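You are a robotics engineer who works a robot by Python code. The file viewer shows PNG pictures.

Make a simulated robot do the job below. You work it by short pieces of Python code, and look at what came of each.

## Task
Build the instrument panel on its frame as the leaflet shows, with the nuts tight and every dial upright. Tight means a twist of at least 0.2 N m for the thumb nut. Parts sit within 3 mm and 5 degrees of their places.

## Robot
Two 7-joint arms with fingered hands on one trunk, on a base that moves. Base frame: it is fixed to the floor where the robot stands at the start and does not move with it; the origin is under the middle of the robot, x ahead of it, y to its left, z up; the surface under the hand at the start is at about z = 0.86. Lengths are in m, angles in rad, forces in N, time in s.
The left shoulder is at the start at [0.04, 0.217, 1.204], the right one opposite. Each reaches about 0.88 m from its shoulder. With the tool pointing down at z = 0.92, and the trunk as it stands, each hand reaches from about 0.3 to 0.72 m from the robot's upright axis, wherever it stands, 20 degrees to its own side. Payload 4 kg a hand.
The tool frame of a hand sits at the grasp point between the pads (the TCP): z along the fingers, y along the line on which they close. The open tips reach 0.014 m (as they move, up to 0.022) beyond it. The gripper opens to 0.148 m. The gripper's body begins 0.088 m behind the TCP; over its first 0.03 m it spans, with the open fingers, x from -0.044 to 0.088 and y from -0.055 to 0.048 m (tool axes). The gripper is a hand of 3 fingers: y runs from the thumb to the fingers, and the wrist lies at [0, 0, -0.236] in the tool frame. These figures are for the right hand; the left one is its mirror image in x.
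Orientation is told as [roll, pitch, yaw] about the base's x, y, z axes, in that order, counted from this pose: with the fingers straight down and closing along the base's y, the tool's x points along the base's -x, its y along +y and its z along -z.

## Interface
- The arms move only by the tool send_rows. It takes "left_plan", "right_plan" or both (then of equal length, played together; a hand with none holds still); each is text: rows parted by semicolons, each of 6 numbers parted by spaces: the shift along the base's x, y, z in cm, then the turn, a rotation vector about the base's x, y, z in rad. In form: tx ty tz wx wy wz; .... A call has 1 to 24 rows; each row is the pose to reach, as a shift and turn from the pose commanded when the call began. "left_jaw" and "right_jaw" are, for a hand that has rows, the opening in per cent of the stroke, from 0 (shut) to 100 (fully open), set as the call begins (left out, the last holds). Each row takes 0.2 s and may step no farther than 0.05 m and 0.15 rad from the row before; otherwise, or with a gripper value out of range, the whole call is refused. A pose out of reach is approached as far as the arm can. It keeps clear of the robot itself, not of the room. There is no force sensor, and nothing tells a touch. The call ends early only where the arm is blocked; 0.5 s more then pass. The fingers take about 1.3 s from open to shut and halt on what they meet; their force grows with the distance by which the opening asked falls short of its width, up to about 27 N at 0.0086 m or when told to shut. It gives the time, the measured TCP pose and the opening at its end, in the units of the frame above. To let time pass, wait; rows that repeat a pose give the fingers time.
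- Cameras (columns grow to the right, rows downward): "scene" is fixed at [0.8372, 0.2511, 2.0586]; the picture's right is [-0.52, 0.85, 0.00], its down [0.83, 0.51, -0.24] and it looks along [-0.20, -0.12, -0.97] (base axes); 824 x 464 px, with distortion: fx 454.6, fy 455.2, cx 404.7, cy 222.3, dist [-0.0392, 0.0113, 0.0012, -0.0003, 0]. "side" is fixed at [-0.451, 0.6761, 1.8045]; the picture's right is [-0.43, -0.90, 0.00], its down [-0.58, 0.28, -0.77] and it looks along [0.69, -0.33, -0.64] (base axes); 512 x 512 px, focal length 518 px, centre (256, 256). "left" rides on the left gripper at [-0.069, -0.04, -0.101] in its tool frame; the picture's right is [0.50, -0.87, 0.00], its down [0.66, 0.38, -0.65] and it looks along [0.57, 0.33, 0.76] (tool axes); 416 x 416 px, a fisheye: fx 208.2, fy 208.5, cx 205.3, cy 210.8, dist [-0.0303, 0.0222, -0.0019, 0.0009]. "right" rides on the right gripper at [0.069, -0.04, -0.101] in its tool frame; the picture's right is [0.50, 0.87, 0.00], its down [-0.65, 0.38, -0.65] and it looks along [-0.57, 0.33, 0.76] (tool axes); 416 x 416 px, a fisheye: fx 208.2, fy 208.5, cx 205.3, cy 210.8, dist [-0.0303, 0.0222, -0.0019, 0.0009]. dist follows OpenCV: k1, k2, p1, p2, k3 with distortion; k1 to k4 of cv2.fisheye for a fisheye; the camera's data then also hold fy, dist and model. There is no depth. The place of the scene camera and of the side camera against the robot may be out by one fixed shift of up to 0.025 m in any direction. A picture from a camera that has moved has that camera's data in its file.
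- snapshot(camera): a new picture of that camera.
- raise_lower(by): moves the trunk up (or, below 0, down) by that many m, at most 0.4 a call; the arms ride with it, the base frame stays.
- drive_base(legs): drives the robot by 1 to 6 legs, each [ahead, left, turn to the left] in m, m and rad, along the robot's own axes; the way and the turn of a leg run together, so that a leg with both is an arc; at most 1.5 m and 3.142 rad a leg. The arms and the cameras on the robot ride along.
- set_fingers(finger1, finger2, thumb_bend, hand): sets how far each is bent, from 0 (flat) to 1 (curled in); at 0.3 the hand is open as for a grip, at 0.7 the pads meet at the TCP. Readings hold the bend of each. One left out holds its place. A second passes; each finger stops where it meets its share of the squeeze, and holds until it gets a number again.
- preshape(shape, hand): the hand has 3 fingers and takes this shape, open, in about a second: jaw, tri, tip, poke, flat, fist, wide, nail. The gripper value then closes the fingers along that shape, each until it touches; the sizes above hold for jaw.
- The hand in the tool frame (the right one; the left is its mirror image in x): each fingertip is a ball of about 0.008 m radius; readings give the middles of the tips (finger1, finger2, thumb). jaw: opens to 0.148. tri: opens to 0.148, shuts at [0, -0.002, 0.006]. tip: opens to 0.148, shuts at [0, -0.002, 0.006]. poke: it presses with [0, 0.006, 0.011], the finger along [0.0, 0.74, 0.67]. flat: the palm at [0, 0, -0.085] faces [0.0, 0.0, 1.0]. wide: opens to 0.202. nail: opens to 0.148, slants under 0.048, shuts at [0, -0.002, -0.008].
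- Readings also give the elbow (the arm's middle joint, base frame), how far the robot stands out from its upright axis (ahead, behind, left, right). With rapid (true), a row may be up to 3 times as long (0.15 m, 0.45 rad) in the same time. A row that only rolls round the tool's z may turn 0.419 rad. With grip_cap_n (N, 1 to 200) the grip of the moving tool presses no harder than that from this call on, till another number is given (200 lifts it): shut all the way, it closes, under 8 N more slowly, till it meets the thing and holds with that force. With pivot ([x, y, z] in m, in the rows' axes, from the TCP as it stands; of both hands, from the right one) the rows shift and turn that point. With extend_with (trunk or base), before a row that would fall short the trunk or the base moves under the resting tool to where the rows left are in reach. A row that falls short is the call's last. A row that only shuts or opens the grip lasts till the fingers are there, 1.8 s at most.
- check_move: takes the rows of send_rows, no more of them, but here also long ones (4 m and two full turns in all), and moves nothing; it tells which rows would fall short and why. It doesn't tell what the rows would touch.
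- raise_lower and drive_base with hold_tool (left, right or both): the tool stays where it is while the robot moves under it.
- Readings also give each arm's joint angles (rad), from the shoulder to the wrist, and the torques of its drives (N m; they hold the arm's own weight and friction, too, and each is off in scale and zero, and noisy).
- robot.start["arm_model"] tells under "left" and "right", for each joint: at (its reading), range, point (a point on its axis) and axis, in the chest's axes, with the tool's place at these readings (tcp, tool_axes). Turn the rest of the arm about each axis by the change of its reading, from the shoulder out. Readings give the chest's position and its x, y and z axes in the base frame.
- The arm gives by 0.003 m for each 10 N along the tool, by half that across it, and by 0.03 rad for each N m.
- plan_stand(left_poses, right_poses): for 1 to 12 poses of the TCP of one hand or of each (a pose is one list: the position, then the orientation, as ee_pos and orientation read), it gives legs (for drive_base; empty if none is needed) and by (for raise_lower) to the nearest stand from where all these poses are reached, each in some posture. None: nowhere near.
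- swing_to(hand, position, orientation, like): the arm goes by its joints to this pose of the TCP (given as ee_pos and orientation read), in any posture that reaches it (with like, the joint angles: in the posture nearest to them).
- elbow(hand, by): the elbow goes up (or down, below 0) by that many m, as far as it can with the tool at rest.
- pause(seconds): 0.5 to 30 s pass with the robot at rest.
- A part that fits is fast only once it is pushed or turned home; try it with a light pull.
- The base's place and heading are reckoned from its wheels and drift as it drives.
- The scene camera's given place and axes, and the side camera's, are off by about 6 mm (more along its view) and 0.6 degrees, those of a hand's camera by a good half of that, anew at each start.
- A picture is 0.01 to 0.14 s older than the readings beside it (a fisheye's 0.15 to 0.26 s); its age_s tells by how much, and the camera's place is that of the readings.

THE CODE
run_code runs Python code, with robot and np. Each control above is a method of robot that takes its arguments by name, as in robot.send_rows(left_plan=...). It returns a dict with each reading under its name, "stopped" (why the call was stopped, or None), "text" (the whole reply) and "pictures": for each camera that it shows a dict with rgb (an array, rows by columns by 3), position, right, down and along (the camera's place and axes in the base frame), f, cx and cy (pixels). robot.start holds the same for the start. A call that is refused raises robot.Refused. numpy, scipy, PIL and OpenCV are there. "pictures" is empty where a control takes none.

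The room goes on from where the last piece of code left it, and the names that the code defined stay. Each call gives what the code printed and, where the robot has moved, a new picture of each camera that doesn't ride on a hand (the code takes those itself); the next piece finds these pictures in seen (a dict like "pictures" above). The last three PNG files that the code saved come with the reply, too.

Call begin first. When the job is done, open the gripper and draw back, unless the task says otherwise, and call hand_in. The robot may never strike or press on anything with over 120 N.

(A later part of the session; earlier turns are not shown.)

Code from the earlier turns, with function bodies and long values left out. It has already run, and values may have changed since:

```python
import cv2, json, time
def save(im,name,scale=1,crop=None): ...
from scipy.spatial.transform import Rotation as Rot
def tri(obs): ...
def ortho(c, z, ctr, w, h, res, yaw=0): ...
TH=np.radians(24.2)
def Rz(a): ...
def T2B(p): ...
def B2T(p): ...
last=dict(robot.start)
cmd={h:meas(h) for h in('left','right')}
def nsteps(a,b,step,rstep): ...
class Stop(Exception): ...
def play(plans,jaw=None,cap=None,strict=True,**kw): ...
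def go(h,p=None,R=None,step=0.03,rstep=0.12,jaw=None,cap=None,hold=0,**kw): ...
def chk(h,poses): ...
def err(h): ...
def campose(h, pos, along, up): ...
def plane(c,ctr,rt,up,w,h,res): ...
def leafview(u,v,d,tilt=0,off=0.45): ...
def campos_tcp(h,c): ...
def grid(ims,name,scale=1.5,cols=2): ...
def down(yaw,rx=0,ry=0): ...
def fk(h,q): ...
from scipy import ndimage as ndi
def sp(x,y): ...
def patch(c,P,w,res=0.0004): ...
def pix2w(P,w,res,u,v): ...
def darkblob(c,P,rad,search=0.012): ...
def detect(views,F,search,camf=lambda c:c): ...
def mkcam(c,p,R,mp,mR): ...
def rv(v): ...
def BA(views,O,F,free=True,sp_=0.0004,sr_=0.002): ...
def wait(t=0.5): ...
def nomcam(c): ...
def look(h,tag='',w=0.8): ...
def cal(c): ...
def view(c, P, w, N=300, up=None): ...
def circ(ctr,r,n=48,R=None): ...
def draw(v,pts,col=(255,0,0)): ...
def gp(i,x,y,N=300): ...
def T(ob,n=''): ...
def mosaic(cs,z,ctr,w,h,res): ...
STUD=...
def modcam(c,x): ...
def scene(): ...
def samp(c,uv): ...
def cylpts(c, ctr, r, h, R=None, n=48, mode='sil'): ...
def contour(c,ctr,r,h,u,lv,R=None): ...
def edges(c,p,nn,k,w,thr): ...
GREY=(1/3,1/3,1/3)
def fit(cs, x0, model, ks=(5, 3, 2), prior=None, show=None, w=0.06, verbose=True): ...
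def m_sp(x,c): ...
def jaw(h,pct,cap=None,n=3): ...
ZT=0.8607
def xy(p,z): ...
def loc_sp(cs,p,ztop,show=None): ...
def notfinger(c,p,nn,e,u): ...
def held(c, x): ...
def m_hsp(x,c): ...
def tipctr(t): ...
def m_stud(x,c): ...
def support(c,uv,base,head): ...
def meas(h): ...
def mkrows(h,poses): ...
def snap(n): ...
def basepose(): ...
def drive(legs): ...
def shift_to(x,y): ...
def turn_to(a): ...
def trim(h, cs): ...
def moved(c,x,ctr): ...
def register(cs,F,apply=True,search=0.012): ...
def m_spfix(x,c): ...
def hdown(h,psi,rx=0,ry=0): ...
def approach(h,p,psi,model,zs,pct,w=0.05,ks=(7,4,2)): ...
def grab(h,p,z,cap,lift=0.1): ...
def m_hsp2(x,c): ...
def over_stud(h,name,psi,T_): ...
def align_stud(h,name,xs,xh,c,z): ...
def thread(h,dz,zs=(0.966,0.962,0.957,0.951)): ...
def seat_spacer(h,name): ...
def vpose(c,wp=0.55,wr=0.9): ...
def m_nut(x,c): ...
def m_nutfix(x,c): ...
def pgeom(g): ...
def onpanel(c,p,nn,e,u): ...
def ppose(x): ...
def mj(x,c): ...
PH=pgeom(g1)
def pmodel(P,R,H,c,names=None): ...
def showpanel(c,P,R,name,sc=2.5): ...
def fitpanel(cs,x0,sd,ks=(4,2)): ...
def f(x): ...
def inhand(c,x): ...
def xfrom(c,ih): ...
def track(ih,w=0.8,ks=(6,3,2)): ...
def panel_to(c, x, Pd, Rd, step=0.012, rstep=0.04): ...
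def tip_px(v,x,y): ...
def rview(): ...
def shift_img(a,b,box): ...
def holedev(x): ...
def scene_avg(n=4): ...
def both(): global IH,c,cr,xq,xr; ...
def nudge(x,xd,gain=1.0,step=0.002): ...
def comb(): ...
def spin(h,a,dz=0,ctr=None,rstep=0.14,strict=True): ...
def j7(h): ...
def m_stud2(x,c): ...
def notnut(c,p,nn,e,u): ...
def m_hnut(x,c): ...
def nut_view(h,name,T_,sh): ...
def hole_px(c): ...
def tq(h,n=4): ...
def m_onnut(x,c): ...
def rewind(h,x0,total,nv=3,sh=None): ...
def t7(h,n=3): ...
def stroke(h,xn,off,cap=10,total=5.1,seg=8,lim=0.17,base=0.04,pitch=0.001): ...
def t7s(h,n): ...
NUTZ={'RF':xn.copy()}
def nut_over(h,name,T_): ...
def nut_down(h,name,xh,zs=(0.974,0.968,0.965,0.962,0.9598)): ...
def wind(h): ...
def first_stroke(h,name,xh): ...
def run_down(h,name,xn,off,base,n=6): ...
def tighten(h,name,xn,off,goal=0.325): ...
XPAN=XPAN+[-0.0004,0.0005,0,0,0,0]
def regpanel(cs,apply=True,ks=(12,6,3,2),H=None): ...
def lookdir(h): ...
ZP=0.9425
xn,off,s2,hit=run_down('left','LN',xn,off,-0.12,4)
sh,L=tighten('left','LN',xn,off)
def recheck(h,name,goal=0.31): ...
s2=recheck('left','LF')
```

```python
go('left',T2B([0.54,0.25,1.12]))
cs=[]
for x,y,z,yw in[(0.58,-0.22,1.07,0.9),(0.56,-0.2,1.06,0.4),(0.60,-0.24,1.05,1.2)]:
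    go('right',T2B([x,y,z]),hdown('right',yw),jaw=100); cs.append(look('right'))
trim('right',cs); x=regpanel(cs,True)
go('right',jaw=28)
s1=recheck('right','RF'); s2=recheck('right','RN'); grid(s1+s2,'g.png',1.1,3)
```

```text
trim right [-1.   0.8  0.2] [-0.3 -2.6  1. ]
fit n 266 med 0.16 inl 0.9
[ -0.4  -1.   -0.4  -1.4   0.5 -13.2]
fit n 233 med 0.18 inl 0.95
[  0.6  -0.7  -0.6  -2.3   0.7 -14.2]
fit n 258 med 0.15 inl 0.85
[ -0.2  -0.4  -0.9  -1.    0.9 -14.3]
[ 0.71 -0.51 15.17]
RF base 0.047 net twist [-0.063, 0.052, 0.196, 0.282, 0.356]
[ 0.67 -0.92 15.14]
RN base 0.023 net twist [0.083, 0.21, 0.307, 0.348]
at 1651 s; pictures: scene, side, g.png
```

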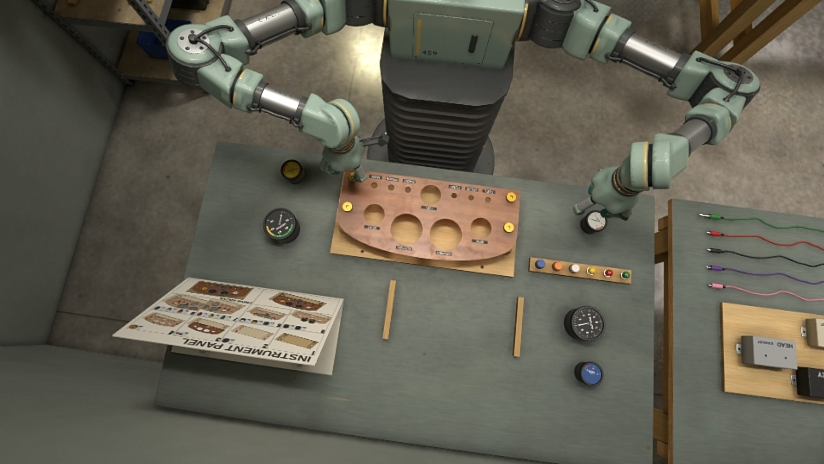

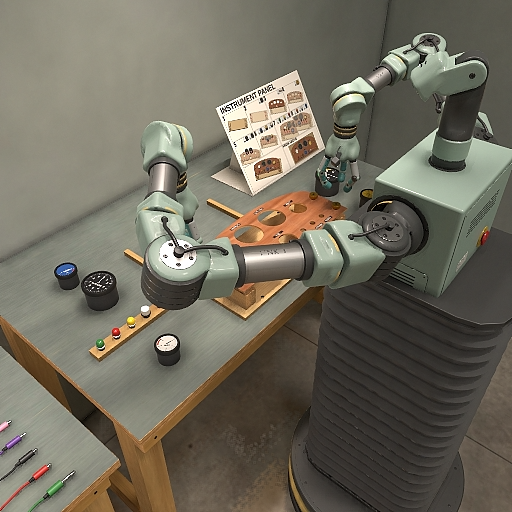

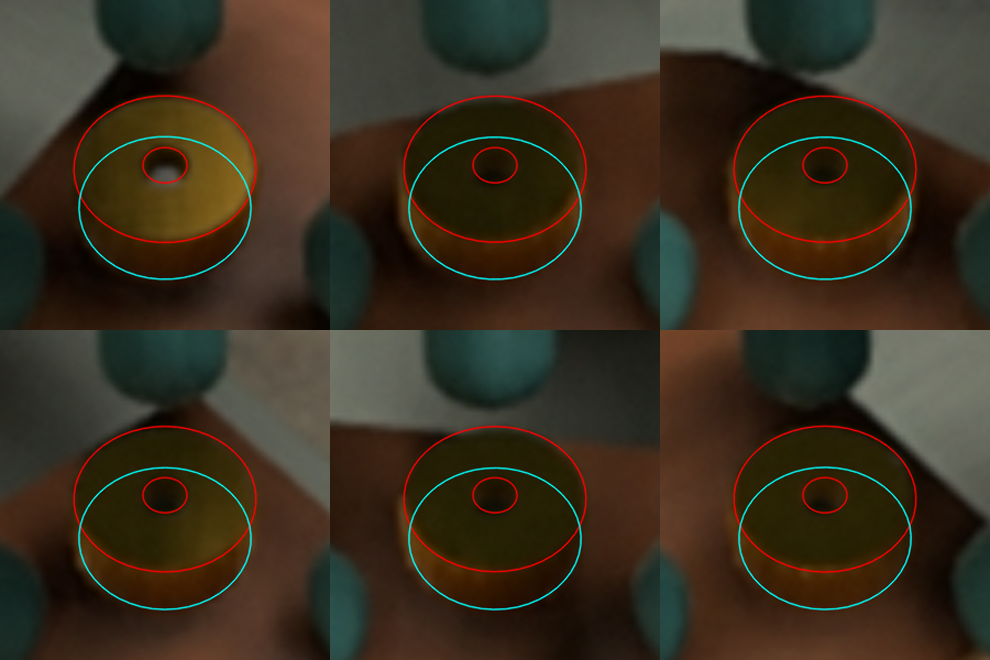

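```python
spin('right',j7('right')-1.3,rstep=0.35)
DV=[]
for x,y,z,psi in[(0.54,-0.42,1.0,-1.2),(0.55,-0.47,0.99,-0.52),(0.66,-0.475,1.0,-0.52),(0.62,-0.52,1.0,1.05),(0.55,-0.56,0.99,1.6),(0.53,-0.47,0.99,2.6),(0.50,-0.475,0.98,-0.52)]:
    go('right',T2B([x,y,z]),hdown('right',psi),jaw=100); DV.append(cal(look('right'))); print(last['right_joint angles'])
grid(DV,'g.png',1.0,4)
SPD=T2B([0.625,-0.477,0.915]); YEL=T2B([0.472,-0.478,0.905])
grid([view(c,SPD,0.13) for c in DV[:5]]+[view(c,YEL,0.1) for c in DV[2:]],'h.png',1.1,5)
```

```text
[1.363, 1.1, -1.274, 2.07, -2.328, 2.119, 3.009]
[1.417, 1.187, -1.381, 1.97, -2.271, 2.0, 2.22]
[1.497, 0.942, -1.428, 1.484, -2.295, 2.019, 1.97]
[1.635, 1.101, -1.637, 1.6, -2.15, 1.888, 0.426]
[1.667, 1.314, -1.698, 1.799, -2.145, 1.859, -0.124]
[1.691, 1.227, -1.731, 2.04, -2.135, 1.829, -0.785]
[1.299, 1.3, -1.292, 2.143, -2.274, 1.981, 2.285]
at 1681 s; pictures: scene, side, g.png, h.png
```

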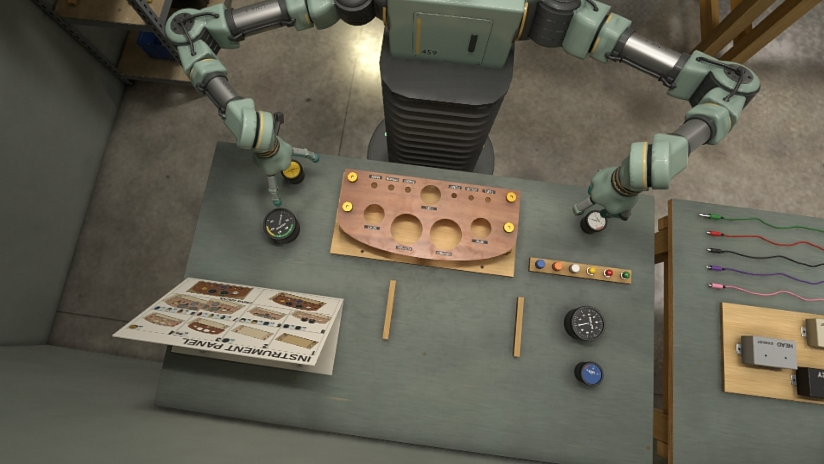

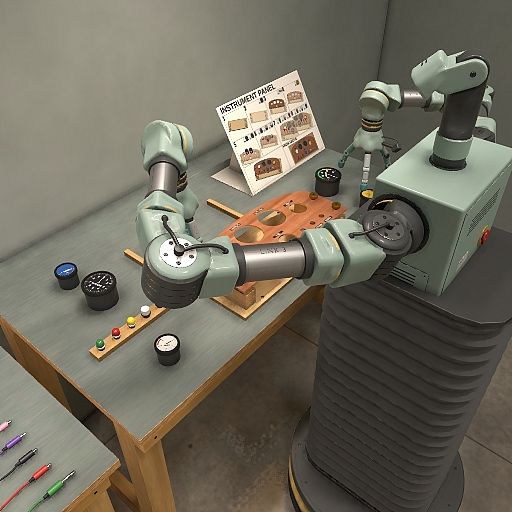

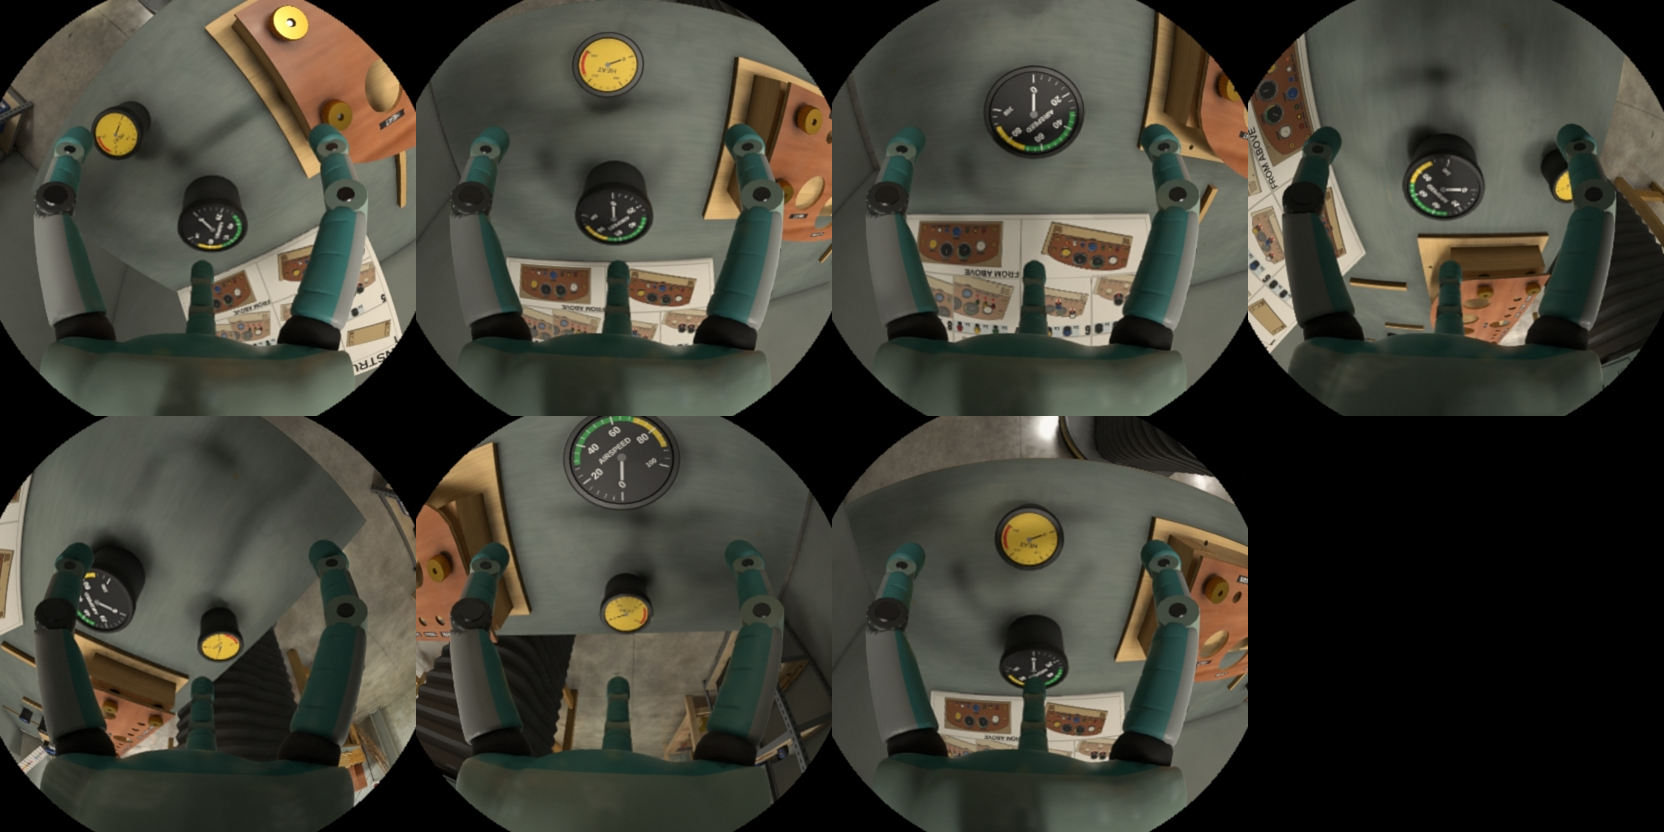

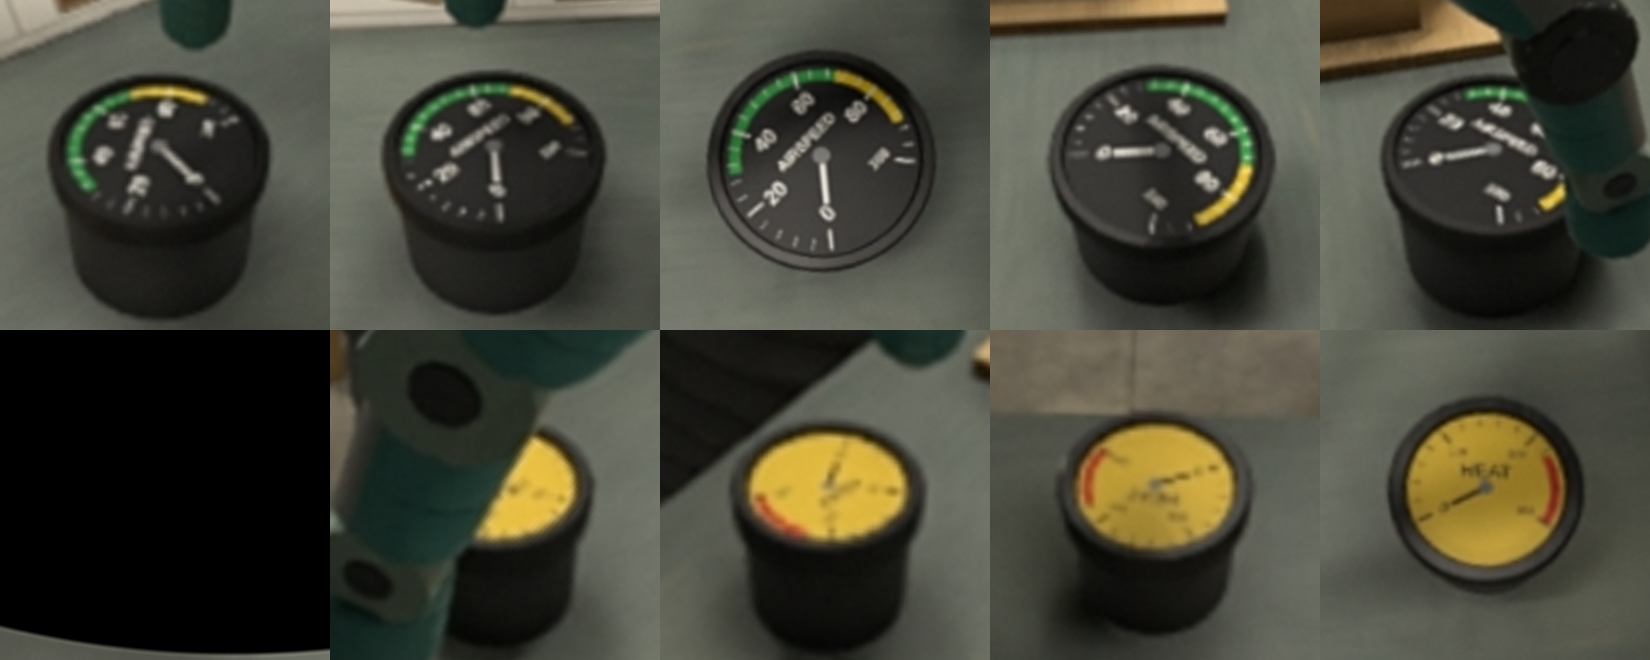

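```python
def darkin(c,p,nn,e,u):
    b=samp(c,(e-nn*1.5)[:,None])[:,0]; return notfinger(c,p,nn,e,u)
def m_dial(x,c,zt=None):
    top=x[:3]; rb,hb,r=x[3:6]; H=top[2]-ZT
    def k_side(c,p,nn,e,u):   # bezel's lower rim only where the table is behind it
        a=samp(c,(e+nn*2.0)[:,None])[:,0]; return notfinger(c,p,nn,e,u)&(a.mean(1)>45)
    return [dict(ctr=top,r=rb,h=hb,mode='sil',w=GREY,thr=4,keep=k_side,n=90),dict(ctr=top,r=r,h=H,mode='bot',w=GREY,thr=4,keep=lambda c,p,nn,e,u:k_side(c,p,nn,e,u)&(np.hypot(*(c['position']-top)[:2])>0.08),n=90)]
n=tri([(view(DV[i],SPD,0.13),np.array(uv)/1.1) for i,uv in enumerate([(159,146),(494-330,145),(821-660,155),(1162-990,150),(1493-1320,149)])]); print(B2T(n[0]),n[1])
sh=[]; xs_=fit(DV[:4]+[DV[6]],np.r_[n[0]+[0,0,0.001],0.044,0.012,0.0395],m_dial,ks=(4,2),show=sh,w=0.14); print(B2T(xs_[:3]),xs_[3:])
n=tri([(view(DV[i],YEL,0.1),np.array(uv)/1.1) for i,uv in[(4,(829-660,485-330)),(5,(1156-990,485-330)),(6,(1486-1320,488-330))]]); print(B2T(n[0]),n[1])
xy_=fit([DV[i] for i in(0,1,4,5,6)],np.r_[n[0]+[0,0,0.001],0.030,0.012,0.0255],m_dial,ks=(4,2),show=sh,w=0.11); print(B2T(xy_[:3]),xy_[3:])
grid(sh,'g.png',1.1,5)
ims=[ortho(DV[2],xs_[2]-0.001,xs_[:2],0.1,0.1,0.00015,TH),ortho(DV[1],xy_[2]-0.001,xy_[:2],0.1,0.1,0.00015,TH)]
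grid(ims,'h.png',1,2)
```

```text
[ 0.62783144 -0.47648956  0.92309074] [array([-0. ,  0.3]), array([-1.2,  0.2]), array([ 1.1, -2.2]), array([-0.2,  1.2]), array([-1.6, -0.8])]
fit n 461 med 0.22 inl 0.86
[ 0.62735705 -0.47635546  0.92454326] [0.04272224 0.00922756 0.03897147]
[ 0.47280582 -0.47793052  0.90990506] [array([-2.1, -1.2]), array([-1.2,  1.7]), array([-1.9, -0.6])]
fit n 453 med 0.23 inl 0.81
[ 0.4730454  -0.47853913  0.90997449] [0.02918641 0.007021   0.02546975]
at 1681 s; pictures: g.png, h.png
```

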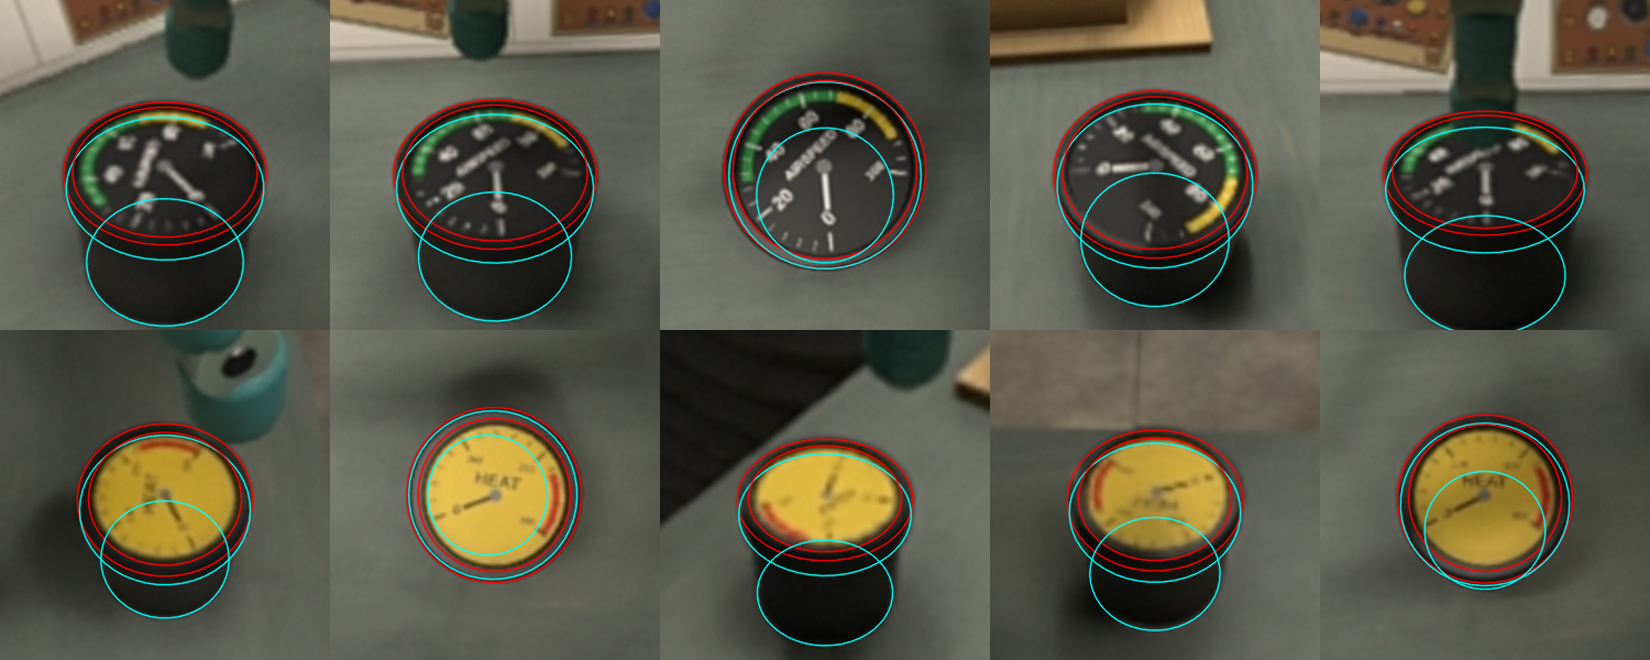

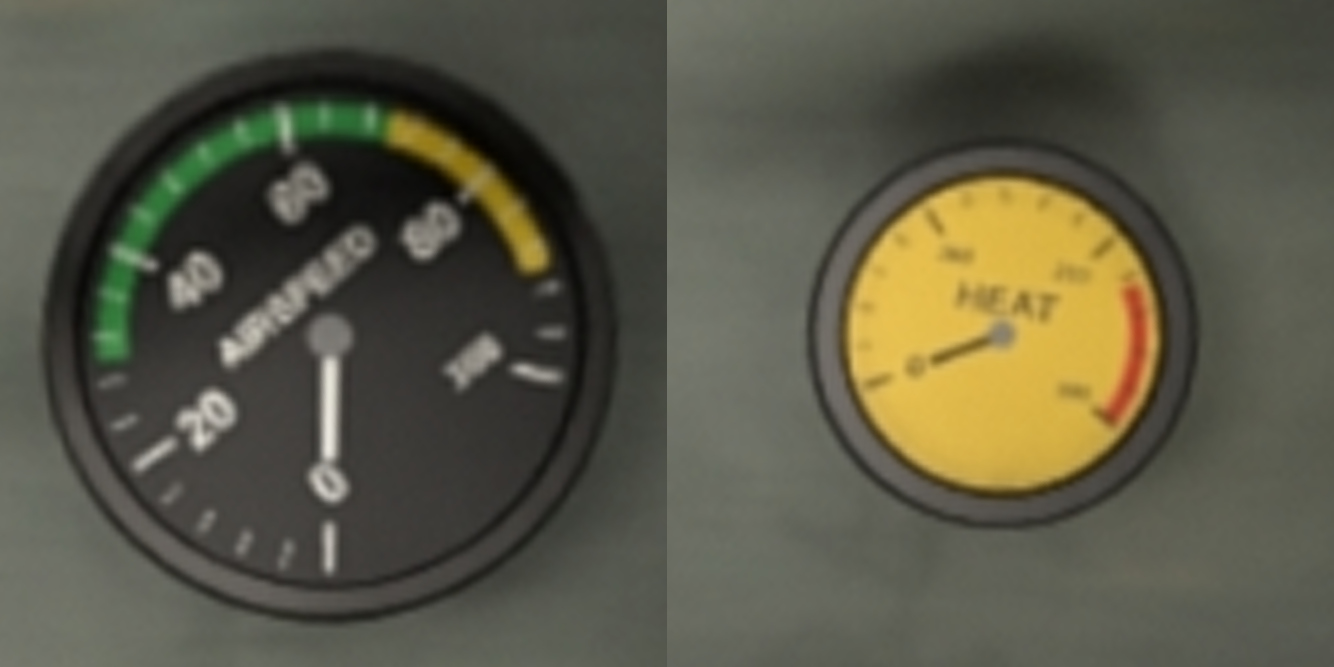

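```python
def faceimg(c,P,R,w,res=0.0003):
    # picture up = R[:,0], picture right = -R[:,1]
    return plane(c,P,-R[:,1],R[:,0],w,w,res)
def polar(im,rmax,res=0.0003):
    N=im.shape[0]; a=np.radians(np.arange(0,360,0.5)); r=np.arange(0.22*rmax,rmax,res)/res
    u=(N-1)/2+r[:,None]*np.sin(a); v=(N-1)/2-r[:,None]*np.cos(a)
    p=cv2.remap(im.astype(np.float32),u.astype(np.float32),v.astype(np.float32),cv2.INTER_LINEAR)
    p=p-ndi.gaussian_filter1d(p,40,axis=1,mode='wrap'); return p*np.sqrt(r/r.mean())[:,None,None]
TPL={}; DG={}
def mk_tpl(n,c,P,ang,rface): TPL[n]=(polar(faceimg(c,P,Rz(TH+np.radians(ang)),0.1),rface),rface,faceimg(c,P,Rz(TH+np.radians(ang)),2.4*rface,0.00025))
def turn_of(n,c,P,R):
    # how far the dial is turned anticlockwise from R's x axis, degrees
    t,rf,_=TPL[n]; p=polar(faceimg(c,P,R,0.1),rf)
    cc=np.fft.irfft((np.fft.rfft(t,axis=1)*np.conj(np.fft.rfft(p,axis=1))).sum((0,2)),720)/np.sqrt((t**2).sum()*(p**2).sum())
    i=np.argmax(cc); a,b,d=cc[i-1],cc[i],cc[(i+1)%720]; ang=(i+0.5*(a-d)/(a-2*b+d))*0.5
    return round((ang+180)%360-180,2),round(float(b),2)
DG['speed']=dict(rb=0.0429,hb=0.0097,r=0.0393,H=0.0638,rf=0.036,dz=0.0012)
DG['heat']=dict(rb=0.0293,hb=0.0075,r=0.0255,H=0.0493,rf=0.0235,dz=0.0008)
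mk_tpl('speed',DV[2],xs_[:3]-[0,0,0.0012],39.8,0.036); mk_tpl('heat',DV[1],xy_[:3]-[0,0,0.0008],-8.9,0.0235)
print([turn_of('speed',c,xs_[:3]-[0,0,0.0012],Rz(TH)) for c in DV[:4]],[turn_of('heat',c,xy_[:3]-[0,0,0.0008],Rz(TH)) for c in (DV[0],DV[5],DV[6])])
def m_dialfix(n):
    g=DG[n]; return lambda x,c:m_dial(np.r_[x,ZT+g['H'],g['rb'],g['hb'],g['r']],c)
go('right',T2B([0.56,-0.476,1.0]),hdown('right',0.2))
p,sh,c=approach('right',xs_,0.695,m_dialfix('speed'),(0.99,0.95,0.93),74,w=0.14,ks=(4,2))
print(turn_of('speed',c,xy(p,0.9233),Rz(TH)))
grid(sh,'g.png',1.2,3); save(c,'r.png',1.5)
```

```text
[(np.float64(39.86), 0.74), (np.float64(40.37), 0.77), (np.float64(39.8), 1.0), (np.float64(39.58), 0.86)] [(np.float64(-9.3), 0.84), (np.float64(-4.85), 0.33), (np.float64(-9.11), 0.75)]
fit n 68 med 0.15 inl 0.93
0.99 [ 0.627  -0.4762] [-0.6 -1.5 -0.2]
fit n 68 med 0.27 inl 0.85
0.95 [ 0.6277 -0.4767] [ 0.1 -0.1 -0.9]
fit n 68 med 0.16 inl 0.96
0.93 [ 0.6275 -0.4757] [ 0.7 -0.4 -0.5]
(np.float64(39.85), 0.83)
at 1690 s; pictures: scene, side, g.png, r.png
```

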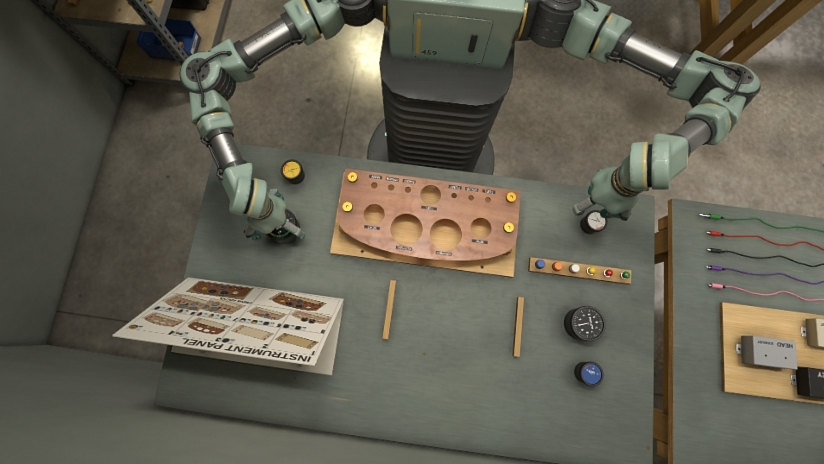

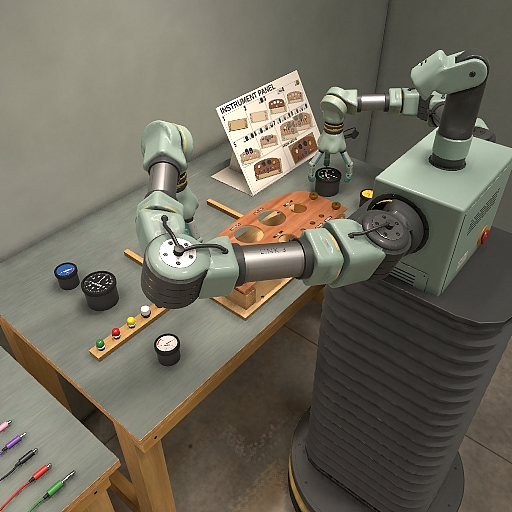

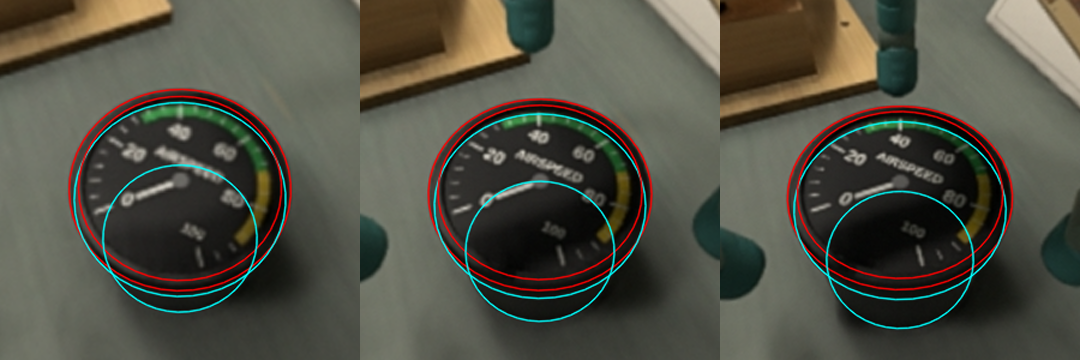

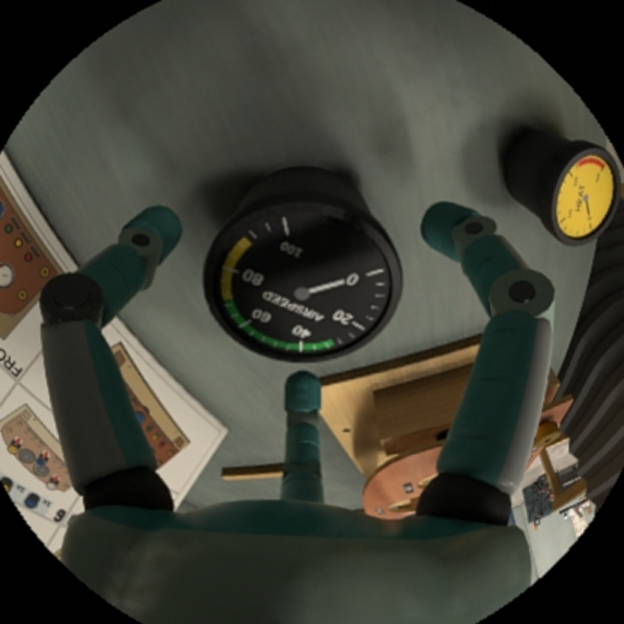

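```python
def hp_(im): 
    g=im.astype(np.float32); return cv2.GaussianBlur(g,(0,0),1.2)-cv2.GaussianBlur(g,(0,0),7)
def mk_ref(n,c,top,ang):
    g=DG[n]; R=Rz(TH+np.radians(ang)); res=0.0004; w=2*g['rf']+0.012
    im=hp_(faceimg(c,top-[0,0,g['dz']],R,w,res)); N=len(im); yy,xx=np.mgrid[:N,:N]; m=np.hypot(xx-(N-1)/2,yy-(N-1)/2)*res<g['rf']*0.97
    g['ref']=(im,m,w,res)
def face_fit(n,c,top,R,sd=None):
    g=DG[n]; ref,m,w,res=g['ref']
    def pose(x): return top+x[:3],rv(x[3:])@R
    def f(x):
        P,Rr=pose(x); im=hp_(faceimg(c,P-Rr[:,2]*g['dz'],Rr,w,res))[m]; r=ref[m]
        return (im*(r.std()/im.std())-r).ravel()
    x=np.zeros(6); h=np.array([2e-4]*3+[4e-3]*3)
    for it in range(14):
        r=f(x); J=np.stack([(f(x+np.eye(6)[i]*h[i])-f(x-np.eye(6)[i]*h[i]))/(2*h[i]) for i in range(6)],1)
        wt=1/np.sqrt(1+(r/(2*r.std()))**2); dx=-np.linalg.lstsq(J*wt[:,None],r*wt,rcond=None)[0]; x+=dx
        if np.abs(dx/h).max()<0.03: break
    P,Rr=pose(x); return P,Rr,1-0.5*(f(x)**2).mean()/ref[m].var()
def tiltT(R): 
    z=B2T(R[:,2]); x=B2T(R[:,0]); return np.degrees([z[0],z[1],np.arctan2(x[1],x[0])]).round(2)
mk_ref('speed',c,xy(p,0.9245),39.8)
go('right',xy(p,0.9258),step=0.002); jaw('right',0,cap=12,n=4); c=cal(look('right')); print(last['right_width'],tipctr(c['tips']),c['tips'][:,2])
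P,R,q=face_fit('speed',c,xy(p,0.9245),Rz(TH+np.radians(39.8))); print(B2T(P),tiltT(R),q)
DH=(c['R'].T@(P-c['tcp']),c['R'].T@R)
def dial_now(h,n,w=0.8):
    global DH
    c=cal(look(h,w=w)); P,R,q=face_fit(n,c,c['tcp']+c['R']@DH[0],c['R']@DH[1]); DH=(c['R'].T@(P-c['tcp']),c['R'].T@R)
    print('dial',B2T(P).round(4),tiltT(R),'q',round(q,2),'in hand',(DH[0]*1e3).round(1),'w',last[h+'_width']); return c,P,R
go('right',cmd['right'][0]+[0,0,0.008],step=0.003); c,P,R=dial_now('right','speed')
save(c,'r.png',1.5)
```

```text
0.0796 (array([ 9.40090275e-05, -2.49938449e-04]), np.float64(0.04745045817170507), np.float64(0.0061)) [0.0062 0.0061 0.006 ]
[ 0.62700538 -0.4758474   0.92459118] [-0.000e+00  1.000e-02  3.988e+01] 0.989768
dial [ 0.6267 -0.4757  0.933 ] [ 0.14 -0.08 39.72] q 0.99 in hand [0.  0.8 0.4] w 0.0795
at 1697 s; pictures: scene, side, r.png
```

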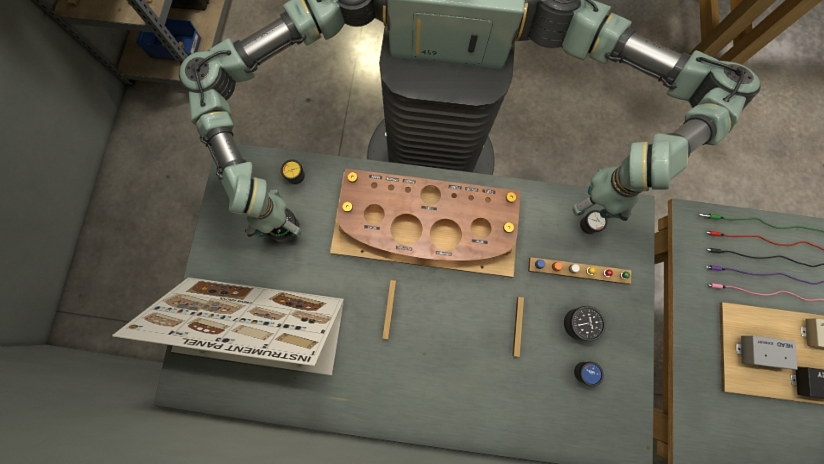

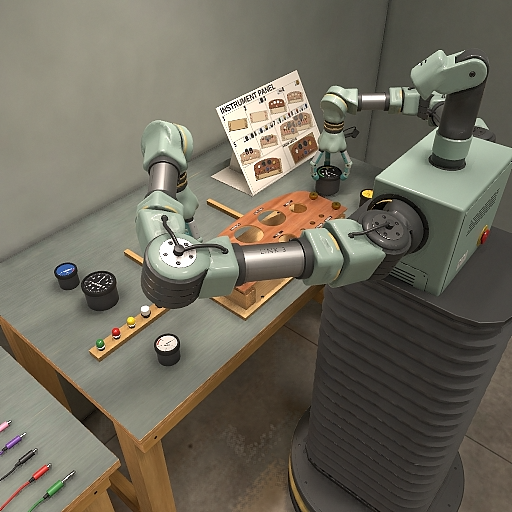

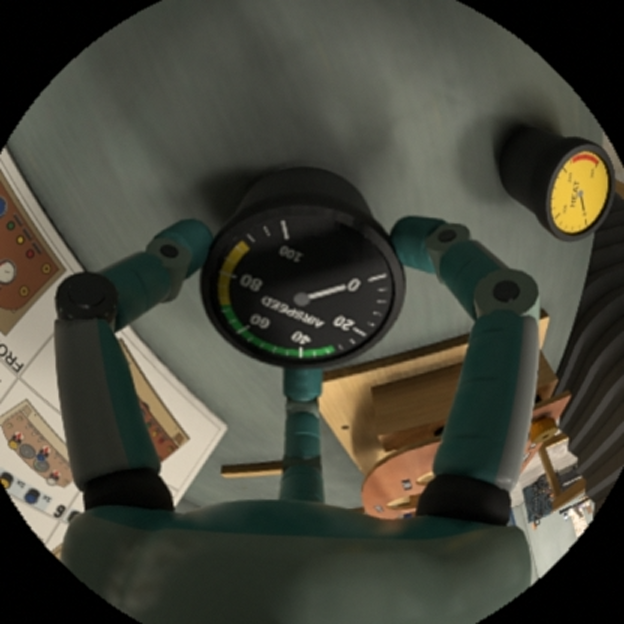

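```python
def hole_w(x,n): P,R=ppose(x); return P+R@[*PH[n][:2],0],R
def dial_to(h,c,P,R,Pd,Rd,gain=1.0,step=0.01):
    w=Rot.from_matrix(Rd@R.T).as_rotvec()*gain; D=rv(w); Pg=P+(Pd-P)*gain
    go(h,cmd[h][0]+(Pg+D@(c['tcp']-P)-c['tcp']),D@cmd[h][1],step=step)
def panel_here(c,skip=()):
    names=[k for k in PH if k not in skip and k[0]!='h' or k=='heat' and k not in skip]
    return fit([c],XPAN,lambda x,c:pmodel(*ppose(x),PH,c,names),ks=(5,2),prior=lambda x:(x-XPAN)/np.array([.003,.003,.001,.003,.003,.004]))
def dial_align(h,n,hole,gap,skip=(),tol=0.0004,its=4):
    g=DG[n]
    for i in range(its):
        c,P,R=dial_now(h,n); xp=panel_here(c,skip); Hc,HR=hole_w(xp,hole); Hc0,HR0=hole_w(XPAN,hole)
        HR=Rz(TH+xp[5]); B=P-R[:,2]*g['H']
        d=Hc-B; print('hole',(B2T(Hc-Hc0)*1e3).round(1),'foot to hole',(B2T(d)*1e3).round(2),'turn',tiltT(Rz(TH)@HR.T@R))
        if np.linalg.norm(d[:2])<tol and abs(-d[2]-gap)<0.002 and Rot.from_matrix(HR@R.T).magnitude()<0.008: break
        dial_to(h,c,P,R,Hc+[0,0,gap+g['H']],HR,1.0 if i==0 else 0.75,step=0.006)
    v=view(c,Hc+[0,0,0.02],2.9*g['rb'],700); draw(v,circ(Hc,PH[hole][2]),(0,255,0)); draw(v,circ(B,g['r'],R=R),(0,255,255)); draw(v,circ(P,g['rb'],R=R))
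    return c,P,R,Hc,v
go('right',xy(cmd['right'][0],1.06),step=0.012)
Hc,HR=hole_w(XPAN,'speed')
go('right',xy(Hc,1.06),hdown('right',0.0),step=0.025); go('right',xy(Hc,1.03),step=0.01)
c,P,R,Hc,v=dial_align('right','speed','speed',0.006)
save(v,'g.png'); save(c,'r.png',2)
```

```text
dial [ 0.6017 -0.0478  1.0288] [ 0.11  0.16 -0.1 ] q 0.94 in hand [0.2 1.4 0.6] w 0.0794
fit n 171 med 0.12 inl 0.92
hole [-0.3 -0.1 -0.4] foot to hole [  0.13  -0.78 -22.97] turn [ 0.11  0.16 -0.03]
dial [ 0.6027 -0.0488  1.0119] [ 0.11  0.19 -0.07] q 0.94 in hand [0.2 1.4 0.6] w 0.0794
fit n 156 med 0.13 inl 0.92
hole [ 0.1  0.  -0.4] foot to hole [-0.46  0.37 -5.95] turn [ 0.11  0.19 -0.04]
dial [ 0.6018 -0.0485  1.0123] [ 0.14  0.07 -0.03] q 0.94 in hand [0.2 1.4 0.6] w 0.0794
fit n 161 med 0.15 inl 0.87
hole [ 0.2  0.4 -0.5] foot to hole [ 0.56  0.35 -6.45] turn [ 0.14  0.07 -0.02]
dial [ 0.6019 -0.0485  1.0118] [-0.08 -0.15 -0.11] q 0.94 in hand [0.2 1.4 0.6] w 0.0794
fit n 159 med 0.18 inl 0.85
hole [ 0.4  0.5 -0.7] foot to hole [ 0.44  0.15 -6.21] turn [-0.08 -0.15 -0.02]
at 1711 s; pictures: scene, side, g.png, r.png
```

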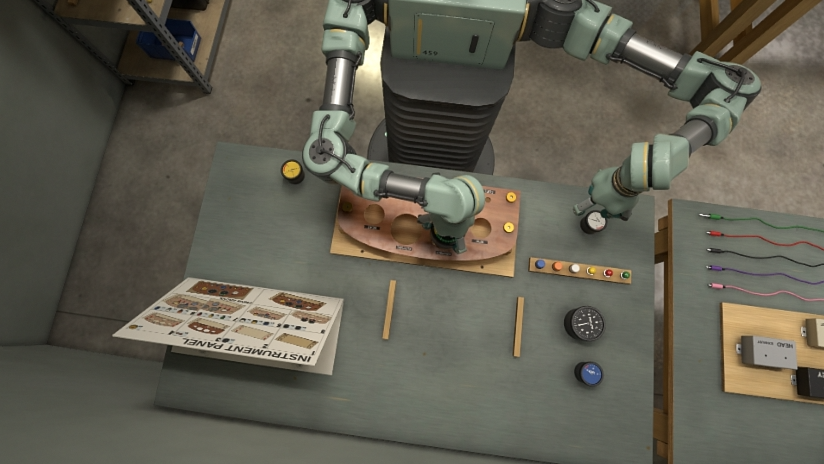

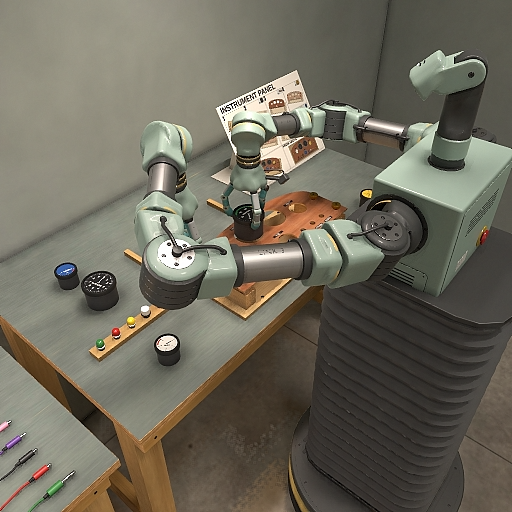

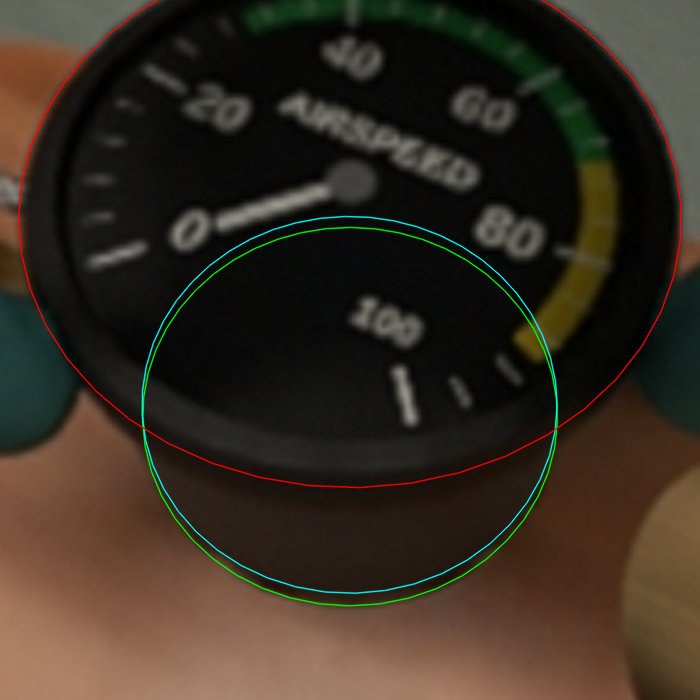

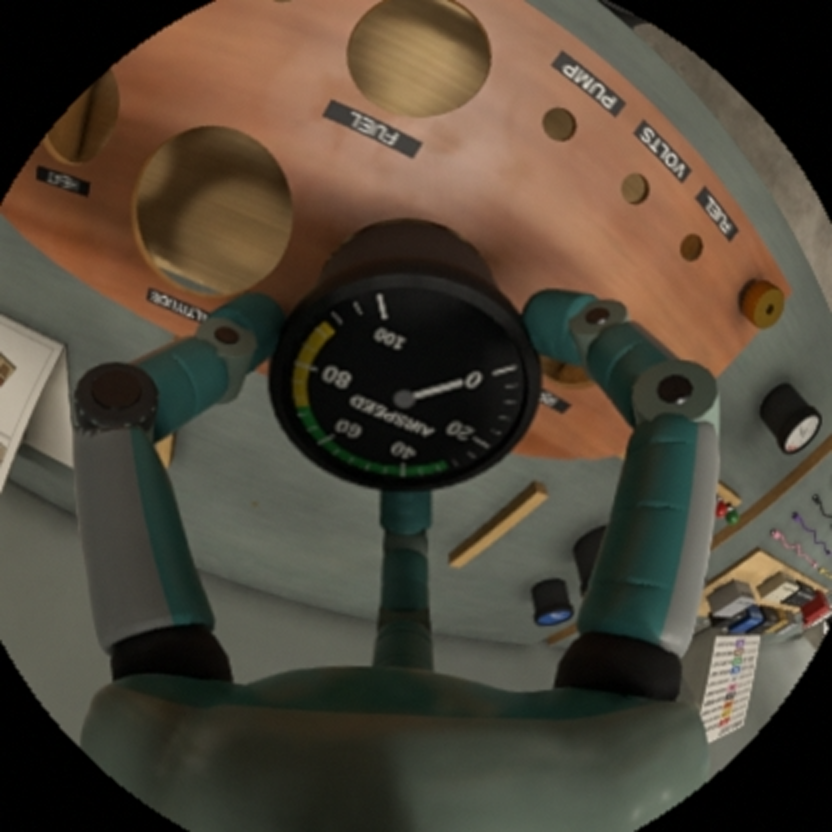

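```python
def dial_in(h,n,Hc,depths,z0):
    # z0: present height of the dial's foot over the panel
    p0=cmd[h][0].copy(); ref=DH[0].copy(); R0h=DH[1].copy(); t0=tq(h,2)
    for dp in depths:
        go(h,p0-[0,0,z0+dp],step=0.0012 if dp<0.008 else 0.003); c,P,R=dial_now(h,n,0.6); t=tq(h,2)
        slip=np.linalg.norm(DH[0]-ref); rot=np.degrees(Rot.from_matrix(DH[1]@R0h.T).magnitude())
        print('  depth',dp,'slip',round(slip*1e3,2),'rot',round(rot,2),'dtorque',(t-t0).round(1).tolist())
        if slip>0.0018 or rot>1.5 or abs(t[0]-t0[0])>3.5: print('RESIST'); return c,P,R,False
    return c,P,R,True
go('right',cmd['right'][0]+T2B([0.0003,0.0001,0]))
c,P,R,ok=dial_in('right','speed',Hc,(0.0,0.002,0.005,0.012,0.025,0.038,0.044),0.0062)
save(c,'r.png',1.5)
```

```text
dial [ 0.6025 -0.0476  1.006 ] [-0.14 -0.09 -0.34] q 0.94 in hand [0.1 1.5 0.7] w 0.0791
  depth 0.0 slip 0.19 rot 0.27 dtorque [0.6, -0.7, 0.2, 0.1, -0.0, 0.0, -0.0]
dial [ 0.6026 -0.0485  1.0035] [-0.14 -0.06 -0.26] q 0.94 in hand [0.1 1.7 0.6] w 0.0791
  depth 0.002 slip 0.29 rot 0.2 dtorque [0.7, -0.4, 0.1, 0.1, 0.0, 0.0, -0.1]
dial [ 0.602  -0.0491  0.9997] [-0.19 -0.72 -0.54] q 0.94 in hand [0.8 1.1 1.6] w 0.0739
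  depth 0.005 slip 1.17 rot 0.8 dtorque [0.5, -0.4, -0.1, 0.2, 0.0, 0.0, -0.0]
dial [ 0.6021 -0.0491  0.9918] [ 0.27 -0.47 -1.13] q 0.94 in hand [1.  0.5 2.4] w 0.0731
  depth 0.012 slip 2.15 rot 1.16 dtorque [0.5, -0.8, 0.1, 0.4, -0.0, 0.0, -0.1]
RESIST
at 1723 s; pictures: scene, side, r.png
```

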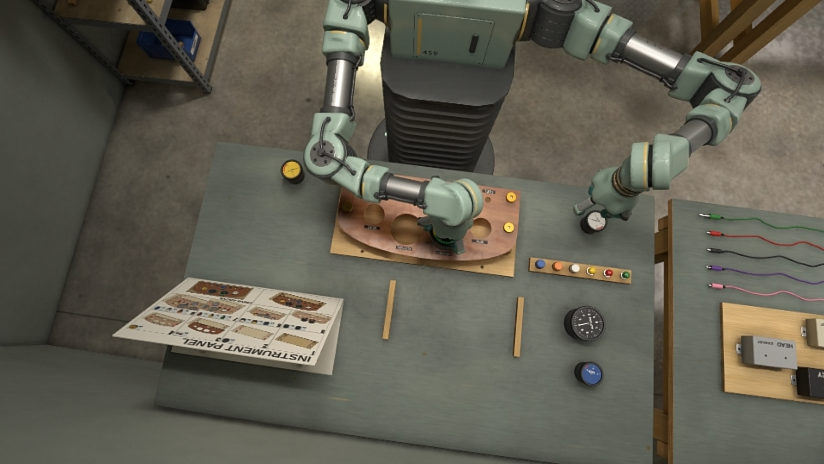

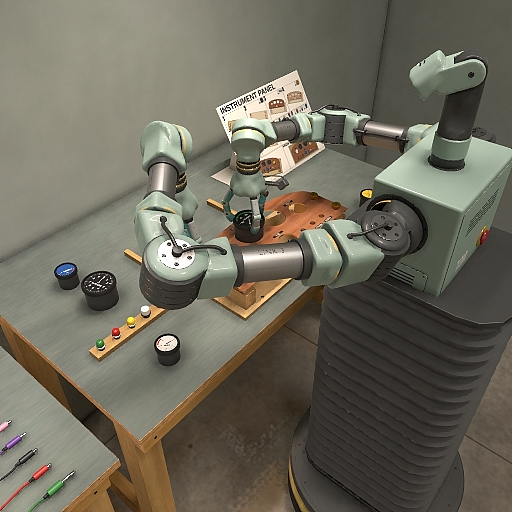

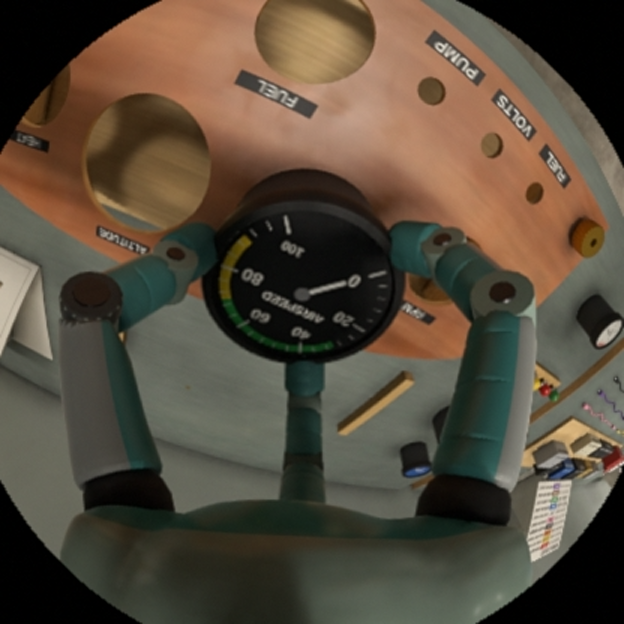

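```python
go('right',cmd['right'][0]+[0,0,-0.0355],step=0.004); print(err('right'),last['right_width'],last['right_fingertips'])
c,P,R=dial_now('right','speed'); print(tq('right',2),c['tcp'][2],c['tips'])
save(c,'r.png',1.5)
```

```text
(array([0.2, 0.2, 0.8]), array([ 0.07, -0.03, -0.18])) 0.0731 [[0.0391, 0.0233, 0.0059], [-0.0373, 0.0222, 0.0054], [0.0001, -0.0447, 0.0057]]
dial [ 0.6018 -0.0489  0.956 ] [ 0.09 -0.49 -1.1 ] q 0.94 in hand [0.9 0.1 2.8] w 0.0731
[18.83 -2.01  5.82  1.08  0.23  0.52  0.05] 0.9587367474828788 [[ 0.0391  0.0233  0.0059]
 [-0.0373  0.0222  0.0054]
 [ 0.0001 -0.0447  0.0057]]
at 1727 s; pictures: scene, side, r.png
```

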